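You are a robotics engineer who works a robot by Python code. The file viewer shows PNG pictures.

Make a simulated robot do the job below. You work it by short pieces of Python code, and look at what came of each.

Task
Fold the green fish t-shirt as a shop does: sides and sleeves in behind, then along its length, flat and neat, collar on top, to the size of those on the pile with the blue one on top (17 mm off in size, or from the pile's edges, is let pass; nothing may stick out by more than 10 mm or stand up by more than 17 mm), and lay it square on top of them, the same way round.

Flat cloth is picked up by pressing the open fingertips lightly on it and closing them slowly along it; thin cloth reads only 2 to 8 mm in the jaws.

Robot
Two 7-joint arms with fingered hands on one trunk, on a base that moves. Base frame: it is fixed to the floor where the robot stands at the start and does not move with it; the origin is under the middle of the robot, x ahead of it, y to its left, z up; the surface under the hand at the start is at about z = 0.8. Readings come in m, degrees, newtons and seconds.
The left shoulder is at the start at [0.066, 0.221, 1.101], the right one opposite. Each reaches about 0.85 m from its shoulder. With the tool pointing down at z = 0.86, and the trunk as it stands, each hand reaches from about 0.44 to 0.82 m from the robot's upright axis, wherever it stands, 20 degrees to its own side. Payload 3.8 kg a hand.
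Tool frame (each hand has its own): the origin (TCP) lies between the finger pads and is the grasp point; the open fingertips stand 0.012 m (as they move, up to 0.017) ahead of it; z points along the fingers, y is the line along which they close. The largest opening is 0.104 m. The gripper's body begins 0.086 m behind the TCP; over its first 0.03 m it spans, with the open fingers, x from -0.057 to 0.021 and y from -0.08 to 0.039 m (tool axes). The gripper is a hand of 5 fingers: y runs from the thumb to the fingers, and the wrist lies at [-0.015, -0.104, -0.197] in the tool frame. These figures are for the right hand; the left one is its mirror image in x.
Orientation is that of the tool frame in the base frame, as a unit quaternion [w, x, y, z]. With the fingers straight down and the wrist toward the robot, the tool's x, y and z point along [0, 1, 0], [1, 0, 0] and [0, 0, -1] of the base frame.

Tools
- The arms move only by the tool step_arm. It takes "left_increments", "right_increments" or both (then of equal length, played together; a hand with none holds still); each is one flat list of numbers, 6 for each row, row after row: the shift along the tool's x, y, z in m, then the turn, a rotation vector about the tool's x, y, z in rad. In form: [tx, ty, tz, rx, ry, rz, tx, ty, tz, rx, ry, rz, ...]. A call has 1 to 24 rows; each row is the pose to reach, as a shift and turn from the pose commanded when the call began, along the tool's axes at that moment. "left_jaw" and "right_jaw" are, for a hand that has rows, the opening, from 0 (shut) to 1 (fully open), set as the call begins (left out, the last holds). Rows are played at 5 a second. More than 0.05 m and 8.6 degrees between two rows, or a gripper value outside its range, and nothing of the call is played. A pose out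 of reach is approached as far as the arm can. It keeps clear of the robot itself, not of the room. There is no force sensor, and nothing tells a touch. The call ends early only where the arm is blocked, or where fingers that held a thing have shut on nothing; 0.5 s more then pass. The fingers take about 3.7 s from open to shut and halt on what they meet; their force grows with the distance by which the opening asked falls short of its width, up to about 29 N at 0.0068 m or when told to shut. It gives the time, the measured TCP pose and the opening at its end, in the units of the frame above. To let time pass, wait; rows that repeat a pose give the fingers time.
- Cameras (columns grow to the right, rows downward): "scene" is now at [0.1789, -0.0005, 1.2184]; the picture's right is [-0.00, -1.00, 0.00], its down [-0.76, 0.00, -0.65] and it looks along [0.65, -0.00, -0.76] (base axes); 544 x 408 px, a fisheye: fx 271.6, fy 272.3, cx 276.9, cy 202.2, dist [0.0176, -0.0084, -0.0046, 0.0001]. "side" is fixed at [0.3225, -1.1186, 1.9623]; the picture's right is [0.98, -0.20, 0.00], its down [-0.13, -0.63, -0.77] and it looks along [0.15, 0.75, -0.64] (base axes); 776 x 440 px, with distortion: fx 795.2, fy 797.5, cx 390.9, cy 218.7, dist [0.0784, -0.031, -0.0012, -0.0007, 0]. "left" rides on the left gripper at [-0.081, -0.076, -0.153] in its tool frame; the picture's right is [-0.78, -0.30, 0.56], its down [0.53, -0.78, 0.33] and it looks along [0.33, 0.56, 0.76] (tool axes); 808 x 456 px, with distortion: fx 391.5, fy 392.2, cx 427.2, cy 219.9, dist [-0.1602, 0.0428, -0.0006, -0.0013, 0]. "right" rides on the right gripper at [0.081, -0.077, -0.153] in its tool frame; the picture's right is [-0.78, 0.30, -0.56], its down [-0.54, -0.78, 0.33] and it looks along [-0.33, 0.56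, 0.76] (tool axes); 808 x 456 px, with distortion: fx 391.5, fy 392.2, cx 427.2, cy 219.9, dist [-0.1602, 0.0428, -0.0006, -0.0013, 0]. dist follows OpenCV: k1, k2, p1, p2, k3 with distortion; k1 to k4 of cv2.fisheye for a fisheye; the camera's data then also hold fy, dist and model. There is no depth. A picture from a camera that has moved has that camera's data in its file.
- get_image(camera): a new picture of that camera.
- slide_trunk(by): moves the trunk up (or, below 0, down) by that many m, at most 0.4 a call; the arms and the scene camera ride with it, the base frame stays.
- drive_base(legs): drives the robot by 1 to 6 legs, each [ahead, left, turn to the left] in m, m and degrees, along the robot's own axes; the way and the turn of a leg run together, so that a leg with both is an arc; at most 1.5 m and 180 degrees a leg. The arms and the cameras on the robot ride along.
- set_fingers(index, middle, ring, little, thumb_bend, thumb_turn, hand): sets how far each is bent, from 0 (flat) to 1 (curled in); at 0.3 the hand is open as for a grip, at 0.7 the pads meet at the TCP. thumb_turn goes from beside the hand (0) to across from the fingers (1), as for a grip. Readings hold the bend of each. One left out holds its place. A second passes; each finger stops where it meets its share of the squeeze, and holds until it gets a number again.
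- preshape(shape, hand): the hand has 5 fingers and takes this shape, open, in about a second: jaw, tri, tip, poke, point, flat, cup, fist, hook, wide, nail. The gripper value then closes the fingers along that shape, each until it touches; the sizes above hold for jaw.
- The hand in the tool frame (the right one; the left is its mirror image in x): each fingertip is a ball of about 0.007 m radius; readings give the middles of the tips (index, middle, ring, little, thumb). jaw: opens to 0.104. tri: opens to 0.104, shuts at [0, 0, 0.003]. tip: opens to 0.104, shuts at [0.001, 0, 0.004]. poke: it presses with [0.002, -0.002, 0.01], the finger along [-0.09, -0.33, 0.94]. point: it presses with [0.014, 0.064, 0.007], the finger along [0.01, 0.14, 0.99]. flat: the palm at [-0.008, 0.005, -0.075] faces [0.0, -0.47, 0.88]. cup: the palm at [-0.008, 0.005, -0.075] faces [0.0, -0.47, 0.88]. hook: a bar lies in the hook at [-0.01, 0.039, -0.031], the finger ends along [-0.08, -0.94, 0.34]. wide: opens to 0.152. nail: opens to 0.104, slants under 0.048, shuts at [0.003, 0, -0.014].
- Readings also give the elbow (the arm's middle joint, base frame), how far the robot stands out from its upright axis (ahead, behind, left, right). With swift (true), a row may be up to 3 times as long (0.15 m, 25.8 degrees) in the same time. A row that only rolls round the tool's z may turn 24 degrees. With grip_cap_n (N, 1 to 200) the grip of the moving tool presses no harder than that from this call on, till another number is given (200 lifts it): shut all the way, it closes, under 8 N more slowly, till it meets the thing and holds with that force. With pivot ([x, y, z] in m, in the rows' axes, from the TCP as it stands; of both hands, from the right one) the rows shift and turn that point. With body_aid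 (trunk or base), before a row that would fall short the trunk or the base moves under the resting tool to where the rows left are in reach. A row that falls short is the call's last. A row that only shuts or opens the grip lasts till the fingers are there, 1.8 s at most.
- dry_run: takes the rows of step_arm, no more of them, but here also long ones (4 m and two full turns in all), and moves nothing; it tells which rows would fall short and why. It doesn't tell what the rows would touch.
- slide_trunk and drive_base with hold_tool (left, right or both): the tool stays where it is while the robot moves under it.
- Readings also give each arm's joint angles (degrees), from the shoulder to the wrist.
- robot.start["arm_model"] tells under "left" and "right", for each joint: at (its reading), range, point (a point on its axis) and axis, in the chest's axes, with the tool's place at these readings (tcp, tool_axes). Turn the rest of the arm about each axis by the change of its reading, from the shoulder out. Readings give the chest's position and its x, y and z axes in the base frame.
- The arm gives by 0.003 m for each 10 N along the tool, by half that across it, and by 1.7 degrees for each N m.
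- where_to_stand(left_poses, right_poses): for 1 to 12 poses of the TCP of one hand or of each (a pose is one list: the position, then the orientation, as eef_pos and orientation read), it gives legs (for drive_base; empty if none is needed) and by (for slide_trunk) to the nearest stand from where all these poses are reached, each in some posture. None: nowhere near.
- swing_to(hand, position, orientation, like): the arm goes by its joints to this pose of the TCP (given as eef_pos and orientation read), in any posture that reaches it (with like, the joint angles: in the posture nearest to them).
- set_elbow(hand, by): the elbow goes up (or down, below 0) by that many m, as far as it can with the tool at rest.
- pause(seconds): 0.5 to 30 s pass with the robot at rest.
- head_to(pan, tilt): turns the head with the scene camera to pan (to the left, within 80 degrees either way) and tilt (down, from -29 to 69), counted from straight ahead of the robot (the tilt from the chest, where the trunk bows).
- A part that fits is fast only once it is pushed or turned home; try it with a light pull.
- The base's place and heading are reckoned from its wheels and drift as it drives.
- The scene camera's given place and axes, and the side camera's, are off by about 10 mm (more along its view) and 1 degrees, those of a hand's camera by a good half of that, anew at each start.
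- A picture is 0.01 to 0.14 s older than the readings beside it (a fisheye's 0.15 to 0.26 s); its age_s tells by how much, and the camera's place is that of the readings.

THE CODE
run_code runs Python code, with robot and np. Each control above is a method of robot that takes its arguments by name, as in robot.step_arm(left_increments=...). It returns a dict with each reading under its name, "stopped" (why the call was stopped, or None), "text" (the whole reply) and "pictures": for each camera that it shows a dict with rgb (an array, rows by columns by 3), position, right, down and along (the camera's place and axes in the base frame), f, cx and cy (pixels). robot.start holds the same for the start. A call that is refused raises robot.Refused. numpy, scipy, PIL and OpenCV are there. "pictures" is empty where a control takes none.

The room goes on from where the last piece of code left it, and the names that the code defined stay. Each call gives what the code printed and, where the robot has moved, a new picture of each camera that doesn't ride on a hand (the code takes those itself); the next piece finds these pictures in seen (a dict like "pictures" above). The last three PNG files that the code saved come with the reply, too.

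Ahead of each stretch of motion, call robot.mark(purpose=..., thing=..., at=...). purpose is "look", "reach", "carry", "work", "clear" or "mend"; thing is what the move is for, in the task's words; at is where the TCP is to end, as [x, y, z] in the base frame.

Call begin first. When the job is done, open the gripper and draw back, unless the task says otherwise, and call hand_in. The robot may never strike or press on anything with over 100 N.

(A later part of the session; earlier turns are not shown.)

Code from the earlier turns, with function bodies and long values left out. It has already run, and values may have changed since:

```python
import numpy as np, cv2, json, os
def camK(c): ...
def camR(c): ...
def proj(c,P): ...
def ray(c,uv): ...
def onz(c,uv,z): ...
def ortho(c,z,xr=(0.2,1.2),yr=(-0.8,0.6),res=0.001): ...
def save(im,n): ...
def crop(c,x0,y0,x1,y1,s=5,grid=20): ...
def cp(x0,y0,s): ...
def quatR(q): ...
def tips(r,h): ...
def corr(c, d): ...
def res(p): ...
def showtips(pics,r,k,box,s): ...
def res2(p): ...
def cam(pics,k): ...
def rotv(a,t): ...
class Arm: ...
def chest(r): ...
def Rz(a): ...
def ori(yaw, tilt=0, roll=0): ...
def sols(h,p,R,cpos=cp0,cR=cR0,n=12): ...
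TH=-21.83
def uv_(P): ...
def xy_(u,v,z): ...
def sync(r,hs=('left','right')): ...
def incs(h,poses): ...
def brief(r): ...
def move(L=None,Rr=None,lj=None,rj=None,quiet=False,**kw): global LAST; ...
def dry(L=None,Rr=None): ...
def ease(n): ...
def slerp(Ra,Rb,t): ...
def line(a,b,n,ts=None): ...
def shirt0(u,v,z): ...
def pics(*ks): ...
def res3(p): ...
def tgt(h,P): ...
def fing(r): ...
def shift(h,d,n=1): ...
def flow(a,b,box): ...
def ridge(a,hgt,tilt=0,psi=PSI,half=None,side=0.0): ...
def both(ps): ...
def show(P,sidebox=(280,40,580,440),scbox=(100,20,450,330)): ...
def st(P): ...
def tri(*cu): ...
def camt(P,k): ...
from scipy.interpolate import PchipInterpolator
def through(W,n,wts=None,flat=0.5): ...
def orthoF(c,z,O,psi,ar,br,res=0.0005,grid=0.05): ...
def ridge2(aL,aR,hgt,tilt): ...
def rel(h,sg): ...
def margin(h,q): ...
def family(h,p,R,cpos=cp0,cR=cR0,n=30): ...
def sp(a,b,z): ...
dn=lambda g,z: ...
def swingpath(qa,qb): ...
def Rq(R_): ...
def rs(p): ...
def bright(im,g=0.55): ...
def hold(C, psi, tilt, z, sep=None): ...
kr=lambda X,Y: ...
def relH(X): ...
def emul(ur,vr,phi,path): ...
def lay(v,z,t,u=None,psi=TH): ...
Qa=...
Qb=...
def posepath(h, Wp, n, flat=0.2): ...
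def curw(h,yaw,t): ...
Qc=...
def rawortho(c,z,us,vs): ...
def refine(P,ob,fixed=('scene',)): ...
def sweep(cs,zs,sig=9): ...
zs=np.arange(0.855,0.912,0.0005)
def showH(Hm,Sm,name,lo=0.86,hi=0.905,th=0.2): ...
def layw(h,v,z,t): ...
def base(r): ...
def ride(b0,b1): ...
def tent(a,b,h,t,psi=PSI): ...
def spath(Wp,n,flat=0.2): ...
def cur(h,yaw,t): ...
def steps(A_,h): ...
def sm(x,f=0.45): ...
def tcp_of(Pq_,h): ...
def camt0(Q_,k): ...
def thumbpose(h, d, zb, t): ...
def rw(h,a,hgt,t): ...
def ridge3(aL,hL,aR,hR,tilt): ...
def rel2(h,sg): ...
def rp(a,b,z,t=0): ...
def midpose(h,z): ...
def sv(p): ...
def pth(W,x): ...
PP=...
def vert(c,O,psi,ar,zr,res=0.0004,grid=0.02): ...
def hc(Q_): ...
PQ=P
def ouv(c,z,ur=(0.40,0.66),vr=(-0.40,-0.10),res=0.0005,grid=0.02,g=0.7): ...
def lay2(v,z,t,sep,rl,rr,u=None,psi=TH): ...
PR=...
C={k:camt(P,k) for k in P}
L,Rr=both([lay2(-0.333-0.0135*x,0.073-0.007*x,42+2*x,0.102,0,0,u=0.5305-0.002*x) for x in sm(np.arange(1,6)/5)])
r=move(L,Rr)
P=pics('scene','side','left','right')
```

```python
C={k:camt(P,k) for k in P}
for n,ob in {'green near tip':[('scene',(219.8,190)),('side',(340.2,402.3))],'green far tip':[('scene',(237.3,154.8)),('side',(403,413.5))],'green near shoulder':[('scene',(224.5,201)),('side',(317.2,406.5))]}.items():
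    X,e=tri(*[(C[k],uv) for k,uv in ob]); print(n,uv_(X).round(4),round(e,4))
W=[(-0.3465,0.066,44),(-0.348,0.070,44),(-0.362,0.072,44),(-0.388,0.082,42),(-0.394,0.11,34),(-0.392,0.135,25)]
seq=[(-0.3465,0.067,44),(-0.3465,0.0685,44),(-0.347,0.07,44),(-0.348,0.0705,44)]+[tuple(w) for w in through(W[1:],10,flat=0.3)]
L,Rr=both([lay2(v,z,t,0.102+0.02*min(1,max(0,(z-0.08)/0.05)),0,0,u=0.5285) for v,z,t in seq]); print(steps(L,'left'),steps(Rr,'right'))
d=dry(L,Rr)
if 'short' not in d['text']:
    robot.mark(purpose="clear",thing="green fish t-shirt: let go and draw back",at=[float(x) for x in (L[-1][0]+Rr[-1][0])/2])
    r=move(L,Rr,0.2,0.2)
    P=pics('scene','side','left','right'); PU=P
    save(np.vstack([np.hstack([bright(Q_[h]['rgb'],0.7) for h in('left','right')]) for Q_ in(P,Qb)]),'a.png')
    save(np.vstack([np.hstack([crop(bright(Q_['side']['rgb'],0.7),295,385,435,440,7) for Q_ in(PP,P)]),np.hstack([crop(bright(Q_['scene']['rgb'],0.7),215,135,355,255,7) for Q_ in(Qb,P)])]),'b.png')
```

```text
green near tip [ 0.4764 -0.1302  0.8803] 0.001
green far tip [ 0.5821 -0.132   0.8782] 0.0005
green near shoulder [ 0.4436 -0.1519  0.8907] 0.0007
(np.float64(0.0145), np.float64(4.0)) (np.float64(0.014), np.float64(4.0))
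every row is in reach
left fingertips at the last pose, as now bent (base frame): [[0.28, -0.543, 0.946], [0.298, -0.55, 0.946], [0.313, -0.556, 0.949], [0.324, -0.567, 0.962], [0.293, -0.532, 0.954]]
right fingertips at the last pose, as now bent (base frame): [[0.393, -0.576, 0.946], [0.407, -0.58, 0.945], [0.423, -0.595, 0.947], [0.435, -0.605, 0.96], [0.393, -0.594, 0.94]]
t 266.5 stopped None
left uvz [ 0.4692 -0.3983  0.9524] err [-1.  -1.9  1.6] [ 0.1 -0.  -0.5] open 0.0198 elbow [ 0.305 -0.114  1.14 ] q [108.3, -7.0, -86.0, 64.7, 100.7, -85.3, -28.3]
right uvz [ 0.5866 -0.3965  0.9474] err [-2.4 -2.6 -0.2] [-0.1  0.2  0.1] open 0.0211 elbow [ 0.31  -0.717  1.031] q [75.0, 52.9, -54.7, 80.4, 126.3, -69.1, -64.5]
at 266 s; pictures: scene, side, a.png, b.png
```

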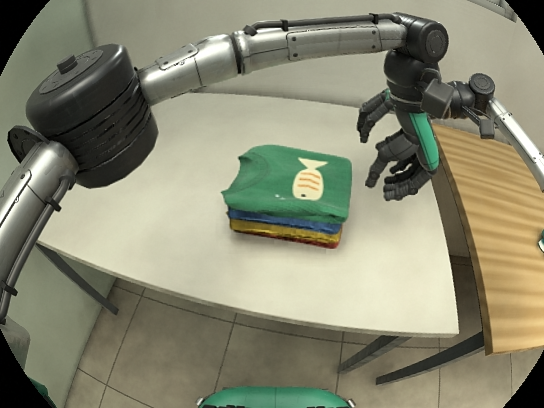

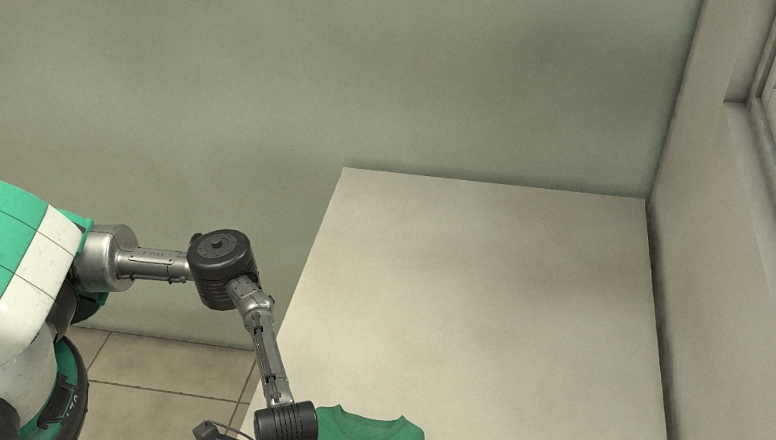

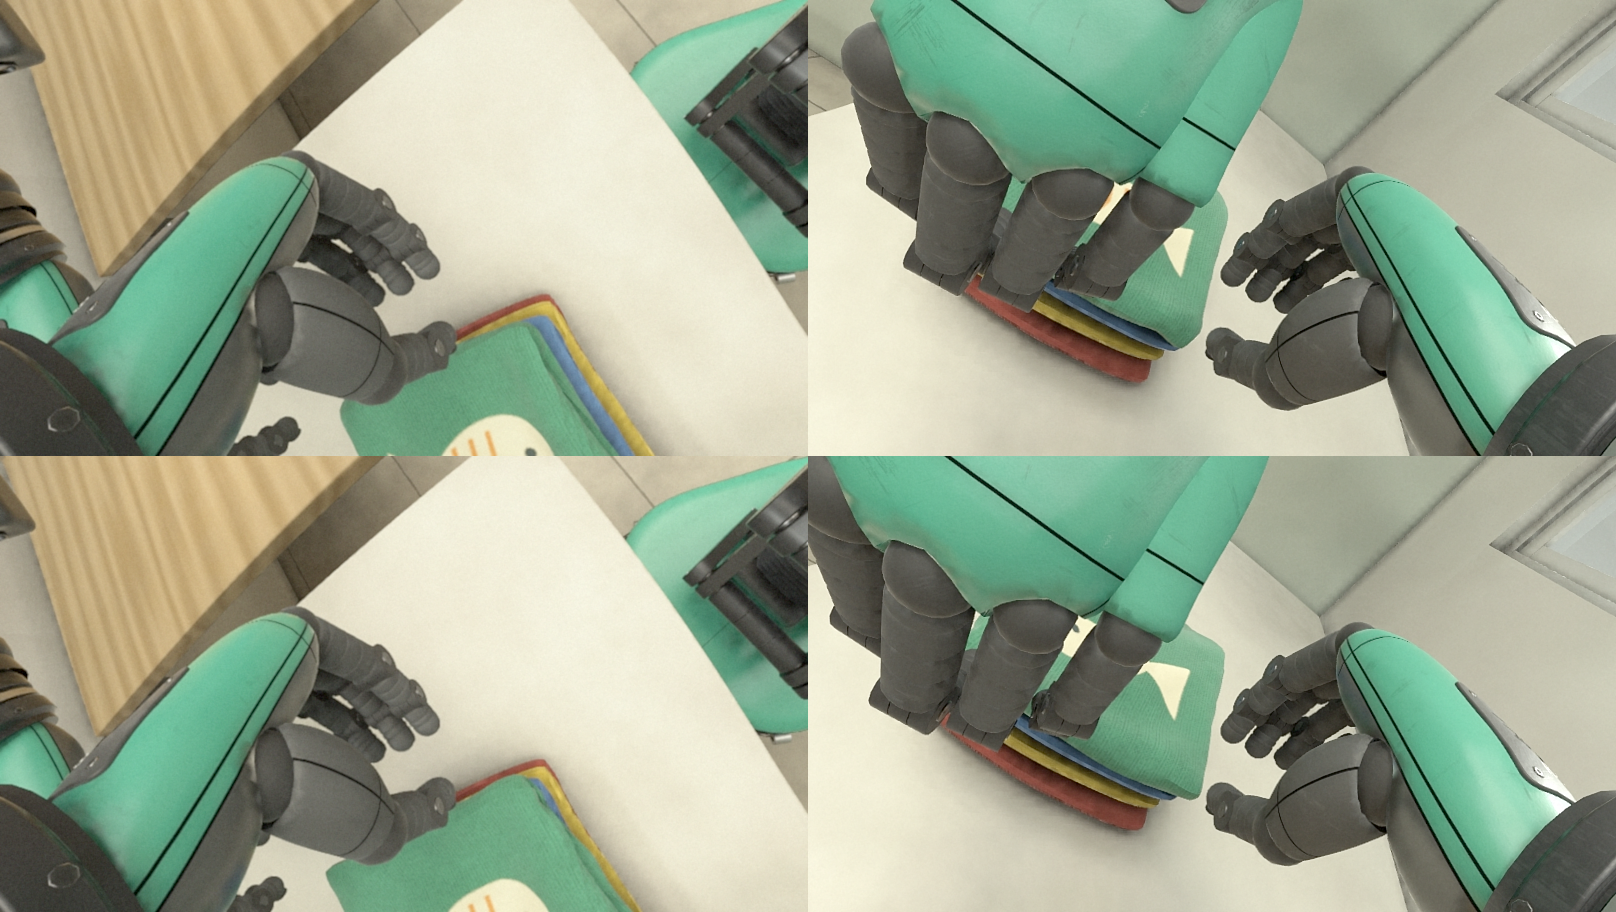

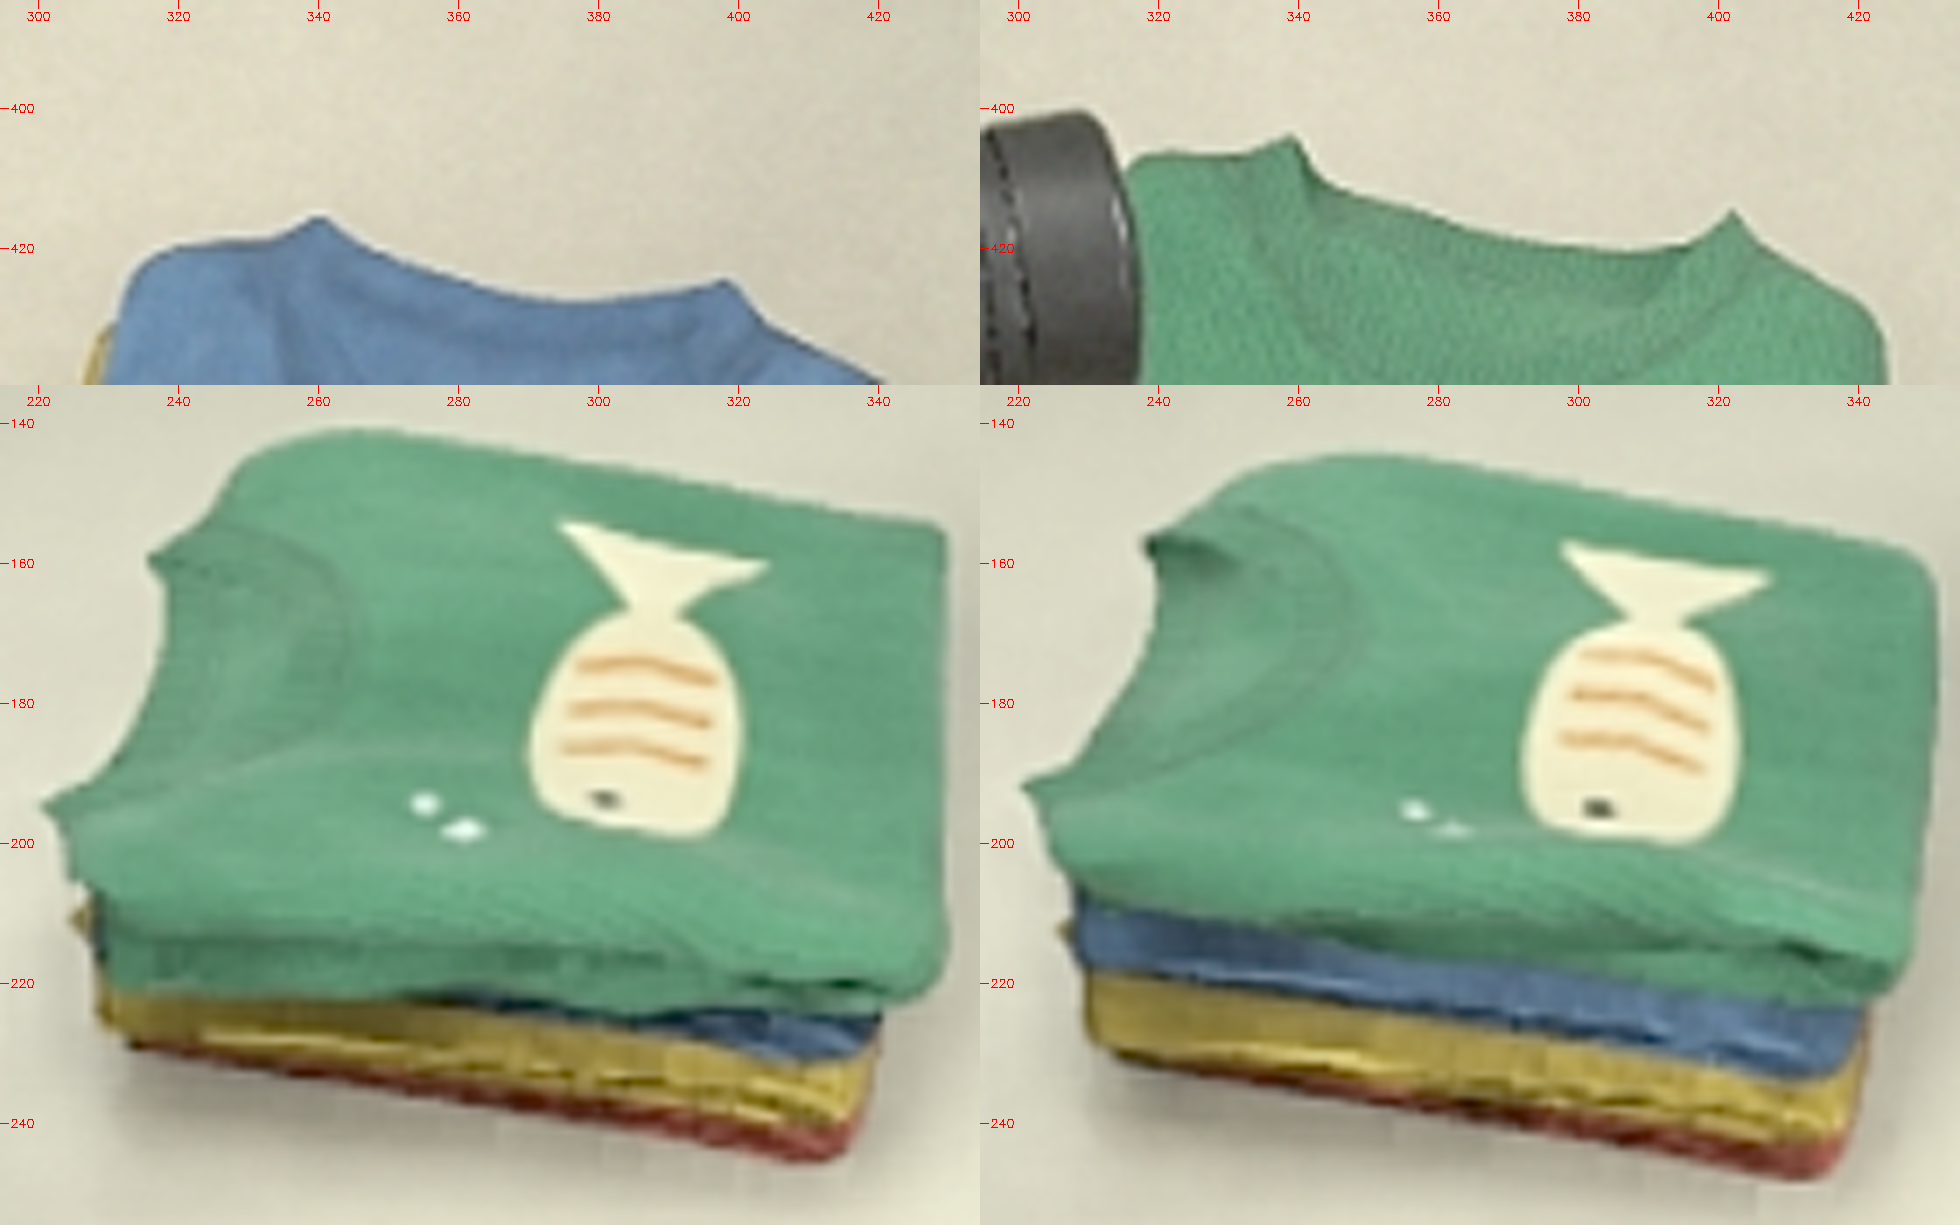

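```python
WL=[curw('left',TH-90,-25),(0.468,-0.35,0.985,-110,-15),(0.485,-0.24,1.0,-92,-5),(0.515,-0.13,0.992,-58,0),(0.53,-0.083,0.975,-35,0)]
WR=[curw('right',TH+90,25),(0.59,-0.41,0.96,60,16),(0.578,-0.432,0.975,40,6),(0.56,-0.436,0.978,17,1),(0.55,-0.433,0.975,5,0)]
n=21; x=sm(np.arange(1,n+1)/n,0.4); kk=np.array([0,0.2,0.5,0.8,1.0])
L=[(xy_(u,v,z),ori(y,t)) for u,v,z,y,t in PchipInterpolator(kk,np.array(WL))(x)]; Rr=[(xy_(u,v,z),ori(y,t)) for u,v,z,y,t in PchipInterpolator(kk,np.array(WR))(x)]
print(steps(L,'left'),steps(Rr,'right')); d=dry(L,Rr)
if 'short' not in d['text'] and max(steps(L,'left')[1],steps(Rr,'right')[1])<8.6:
    robot.mark(purpose="clear",thing="hands clear of the pile",at=[float(x) for x in L[-1][0]])
    r=move(L,Rr)
    P=pics('scene','side','left','right'); PV=P
    save(np.vstack([np.hstack([bright(Q_[h]['rgb'],0.7) for h in('left','right')]) for Q_ in(P,Qc)]),'a.png')
    save(np.vstack([np.hstack([ouv(camt(Q_,k),0.878,vr=(-0.39,-0.10)) for k in('left','right','scene')]) for Q_ in(P,Qc)]),'b.png')
```

```text
(np.float64(0.0255), np.float64(7.5)) (np.float64(0.0068), np.float64(5.1))
every row is in reach
left fingertips at the last pose, as now bent (base frame): [[0.472, -0.292, 0.973], [0.482, -0.278, 0.973], [0.492, -0.265, 0.977], [0.502, -0.254, 0.989], [0.446, -0.267, 0.974]]
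right fingertips at the last pose, as now bent (base frame): [[0.364, -0.601, 0.971], [0.366, -0.618, 0.971], [0.367, -0.634, 0.975], [0.371, -0.65, 0.987], [0.328, -0.611, 0.972]]
t 271.1 stopped None
left uvz [ 0.5309 -0.0855  0.9768] err [-0.1 -2.7  1.8] [ 0.   0.2 -0.3] open 0.0198 elbow [0.174 0.147 1.117] q [104.7, 52.8, -82.2, 104.4, 76.5, -67.4, 30.8]
right uvz [ 0.5488 -0.4368  0.9759] err [-2.5 -3.   0.9] [0.1 0.2 0.3] open 0.0211 elbow [ 0.28  -0.759  1.09 ] q [92.6, 65.5, -67.8, 116.1, 73.2, -73.4, 33.6]
at 271 s; pictures: scene, side, a.png, b.png
```

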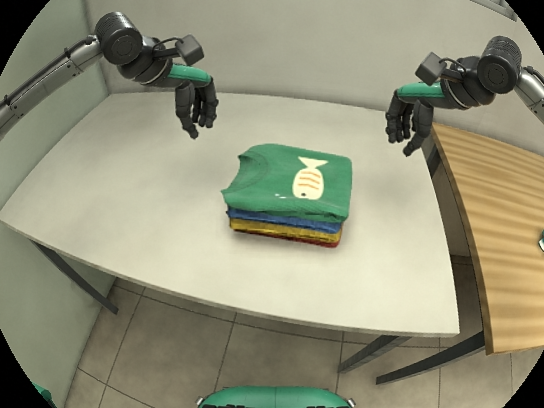

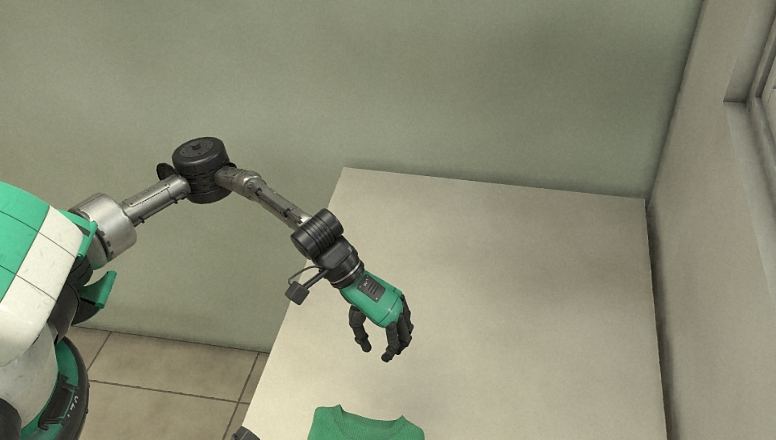

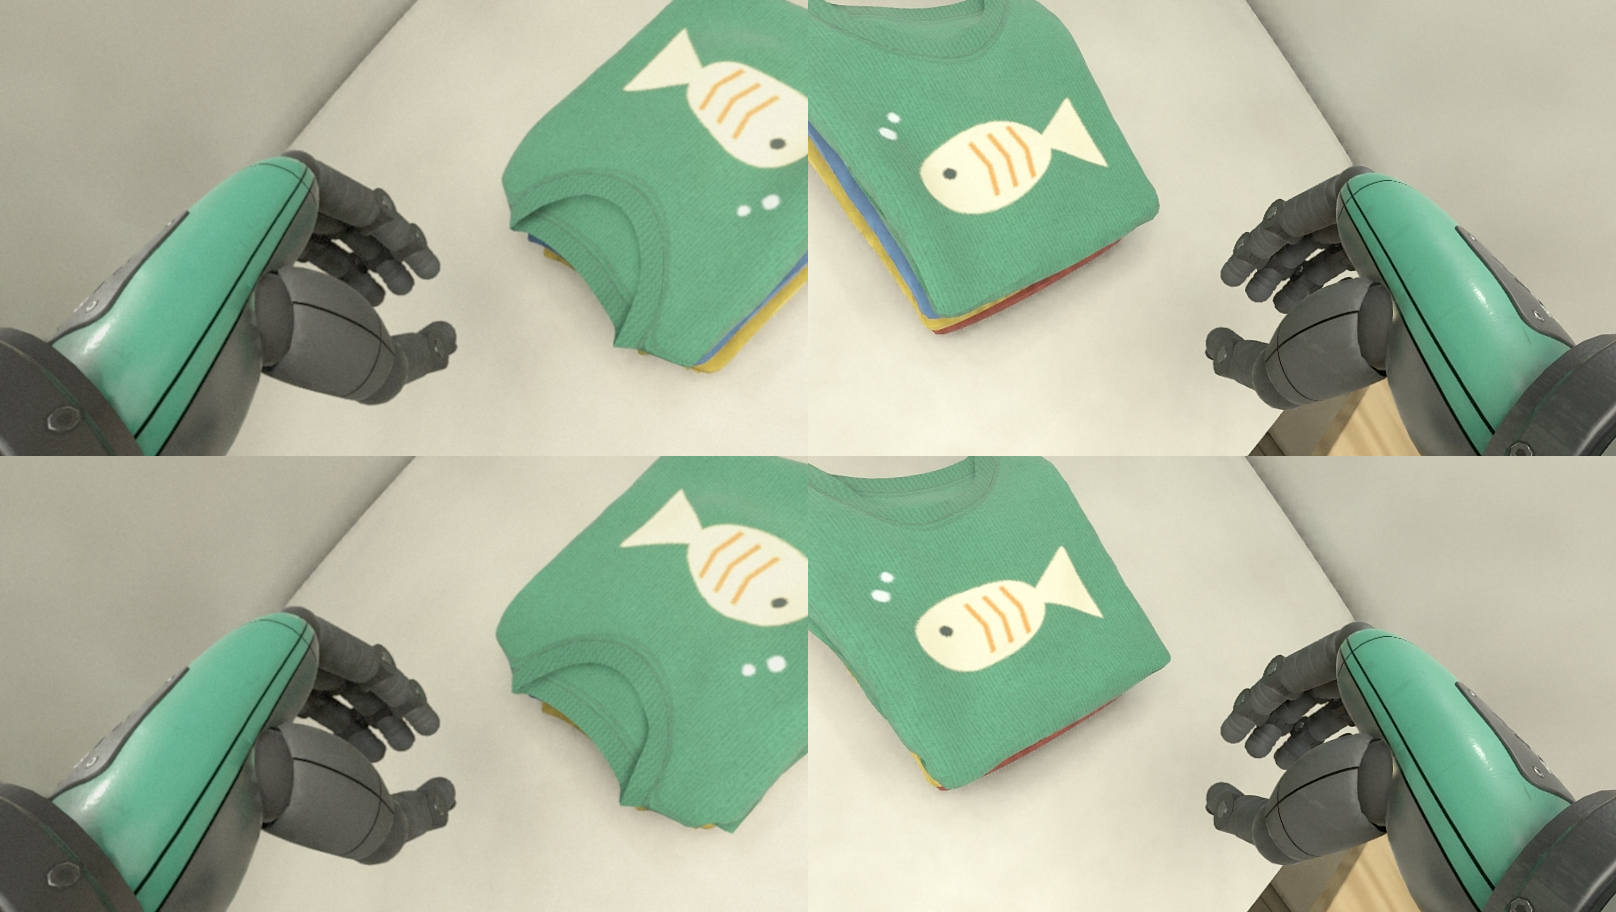

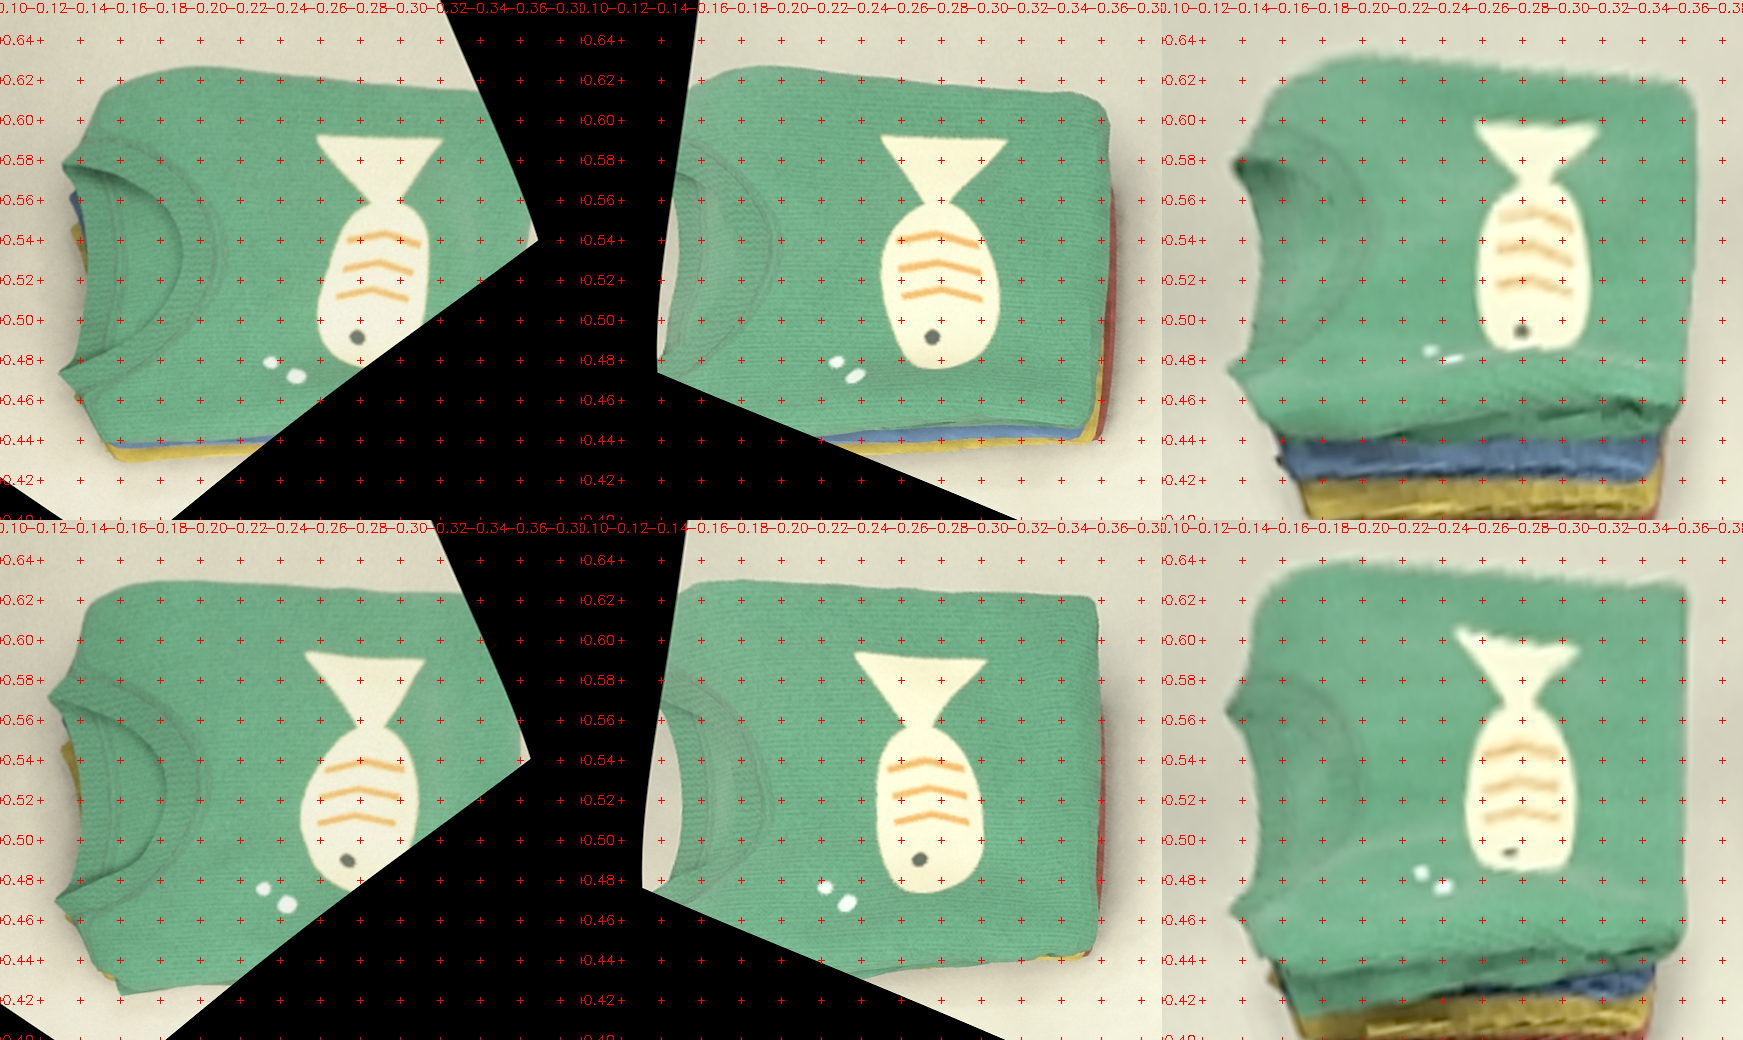

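```python
P=pics('scene','side','left','right')
from PIL import Image
Image.fromarray(bright(P['left']['rgb'],0.7)).resize((1616,912),Image.LANCZOS).save('a.png')
Image.fromarray(bright(P['right']['rgb'],0.7)).resize((1616,912),Image.LANCZOS).save('b.png')
Image.fromarray(bright(P['scene']['rgb'],0.7)).resize((1632,1224),Image.LANCZOS).save('c.png')
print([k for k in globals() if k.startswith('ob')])
```

```text
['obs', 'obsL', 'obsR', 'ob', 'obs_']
at 271 s; pictures: a.png, b.png, c.png
```

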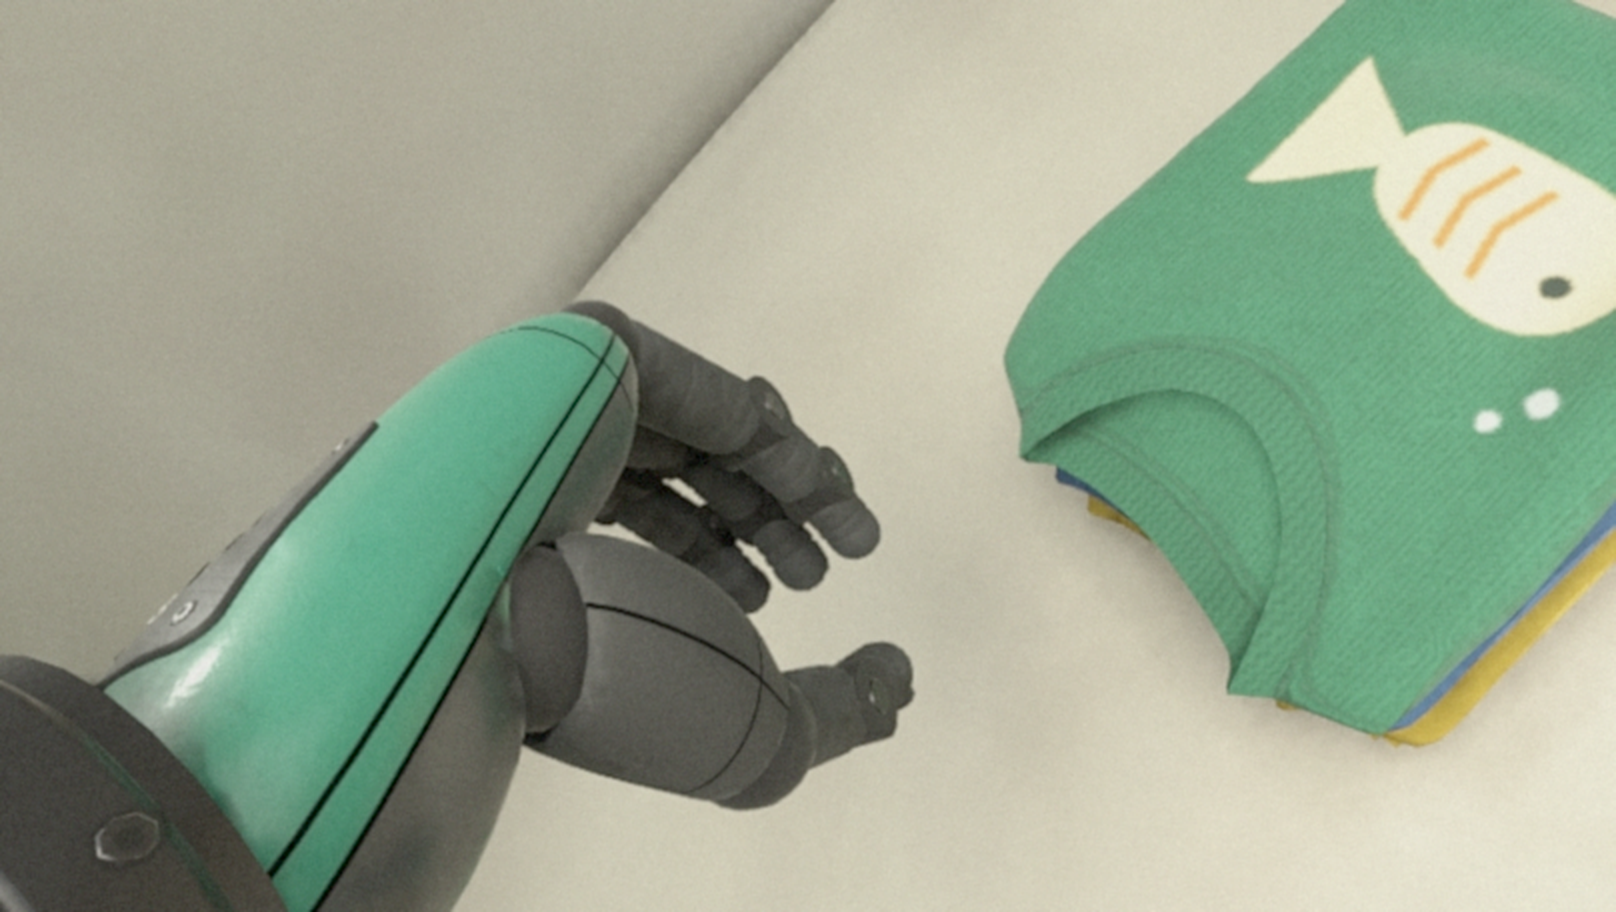

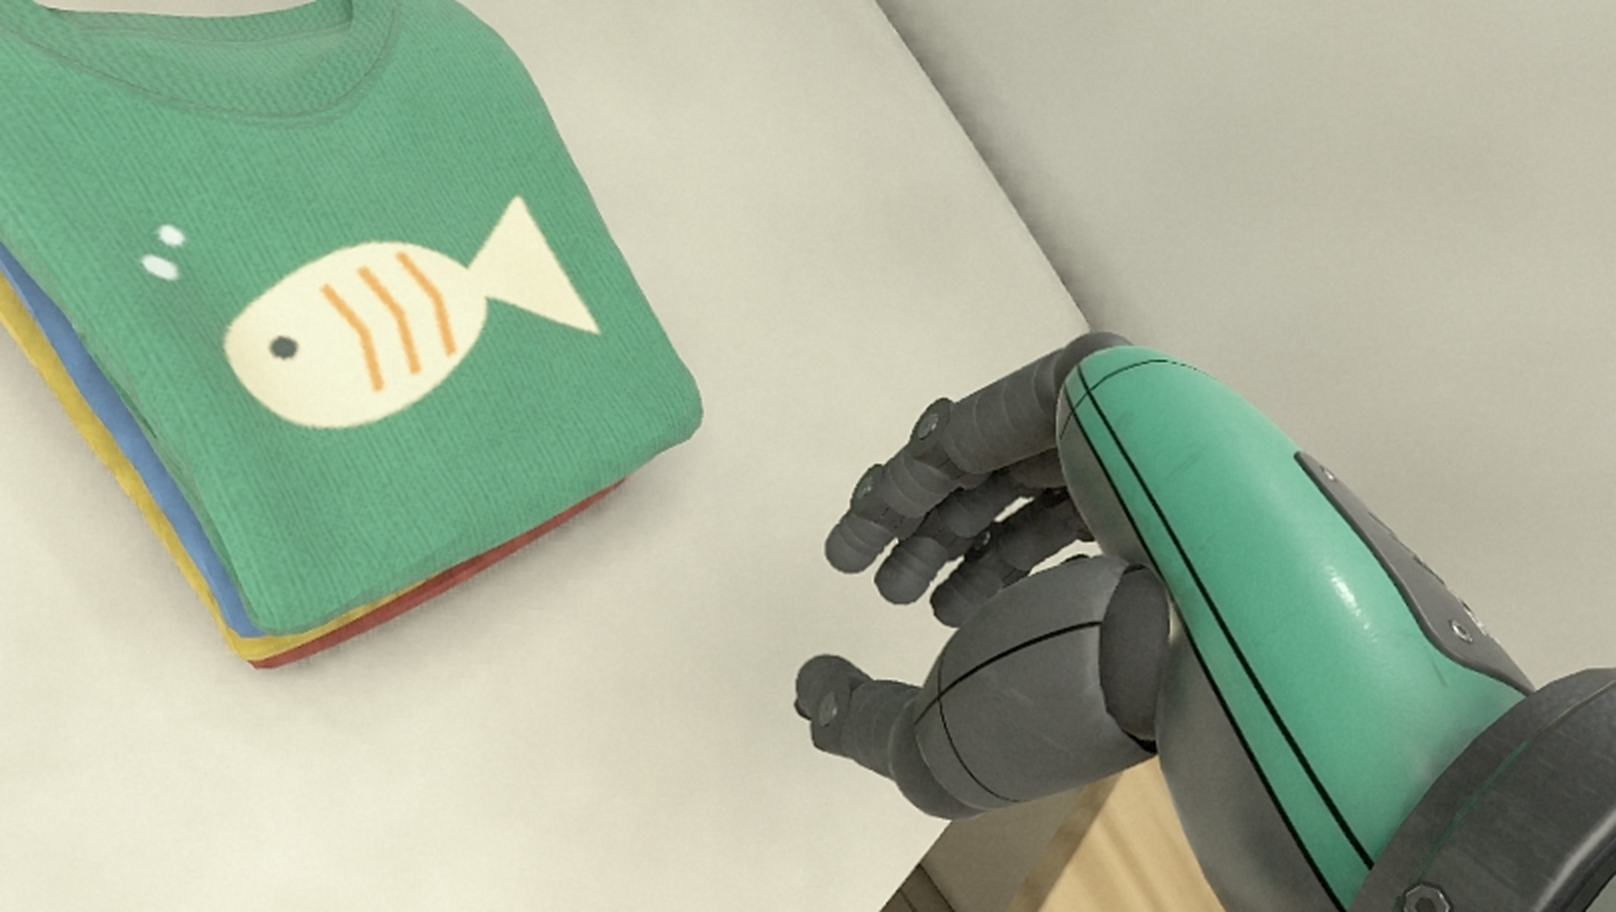

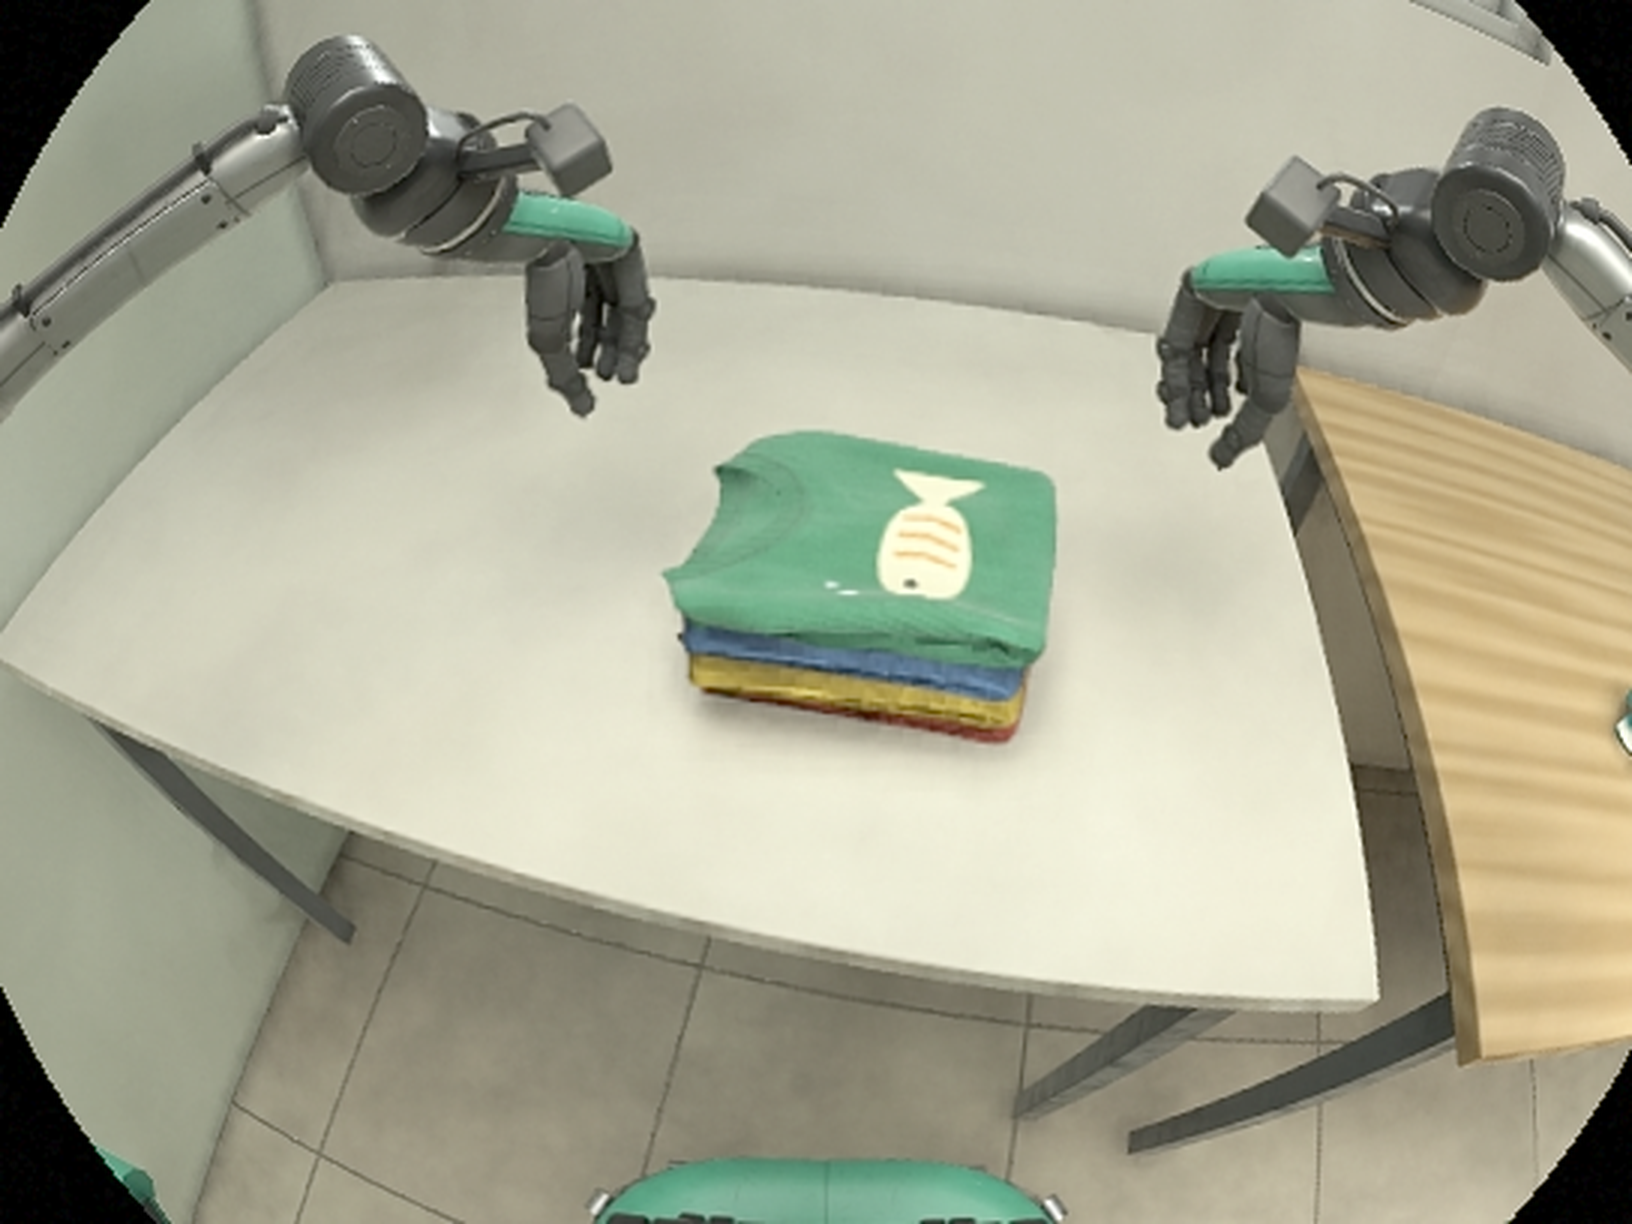

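```python
f2=lambda x,y:np.array([(x+.5)/2-.5,(y+.5)/2-.5]); f3=lambda x,y:np.array([(x+.5)/3-.5,(y+.5)/3-.5])
ob={'eye':{'left':f2(1555,287),'right':f2(284,347),'scene':f3(910,583)},
'tailC':{'left':f2(1246,180),'right':f2(518,195),'scene':f3(894,469)},
'tailF':{'left':f2(1371,56),'right':f2(601,334),'scene':f3(986,485)},
'b1':{'left':f2(1487,421),'right':f2(171,236),'scene':f3(832,584)},
'b2':{'left':f2(1542,404),'right':f2(161,267),'scene':f3(848,592)},
's1a':{'left':f2(1404,217),'right':f2(402,255)},'s1b':{'left':f2(1484,141),'right':f2(451,353)},
's2a':{'left':f2(1438,244),'right':f2(364,269)},'s2b':{'left':f2(1517,169),'right':f2(415,372)},
's3a':{'left':f2(1471,275),'right':f2(326,287)},'s3b':{'left':f2(1554,194),'right':f2(379,389)}}
C=refine(P,ob)
Hm,Sm=sweep([C['left'],C['right']],zs)
showH(Hm,Sm,'a.png')
Image.fromarray(bright(P['scene']['rgb'][130:260,205:365],0.7)).resize((1600,1300),Image.LANCZOS).save('b.png')
Image.fromarray(bright(P['side']['rgb'],0.7)).resize((1552,880),Image.LANCZOS).save('c.png')
```

```text
cost 8.8
eye [ 0.4909 -0.2797  0.8819]
tailC [ 0.5865 -0.2569  0.8874]
tailF [ 0.5848 -0.3186  0.8872]
b1 [ 0.4779 -0.2355  0.8856]
b2 [ 0.4708 -0.2465  0.8891]
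s1a [ 0.5338 -0.2694  0.8939]
s1b [ 0.533  -0.305   0.8901]
s2a [ 0.5214 -0.2686  0.8914]
s2b [ 0.5213 -0.3045  0.8851]
s3a [ 0.5095 -0.2679  0.8866]
s3b [ 0.5092 -0.3041  0.8824]
pcts [0.874  0.8865 0.89   0.892  0.8975 0.9085]
at 271 s; pictures: a.png, b.png, c.png
```

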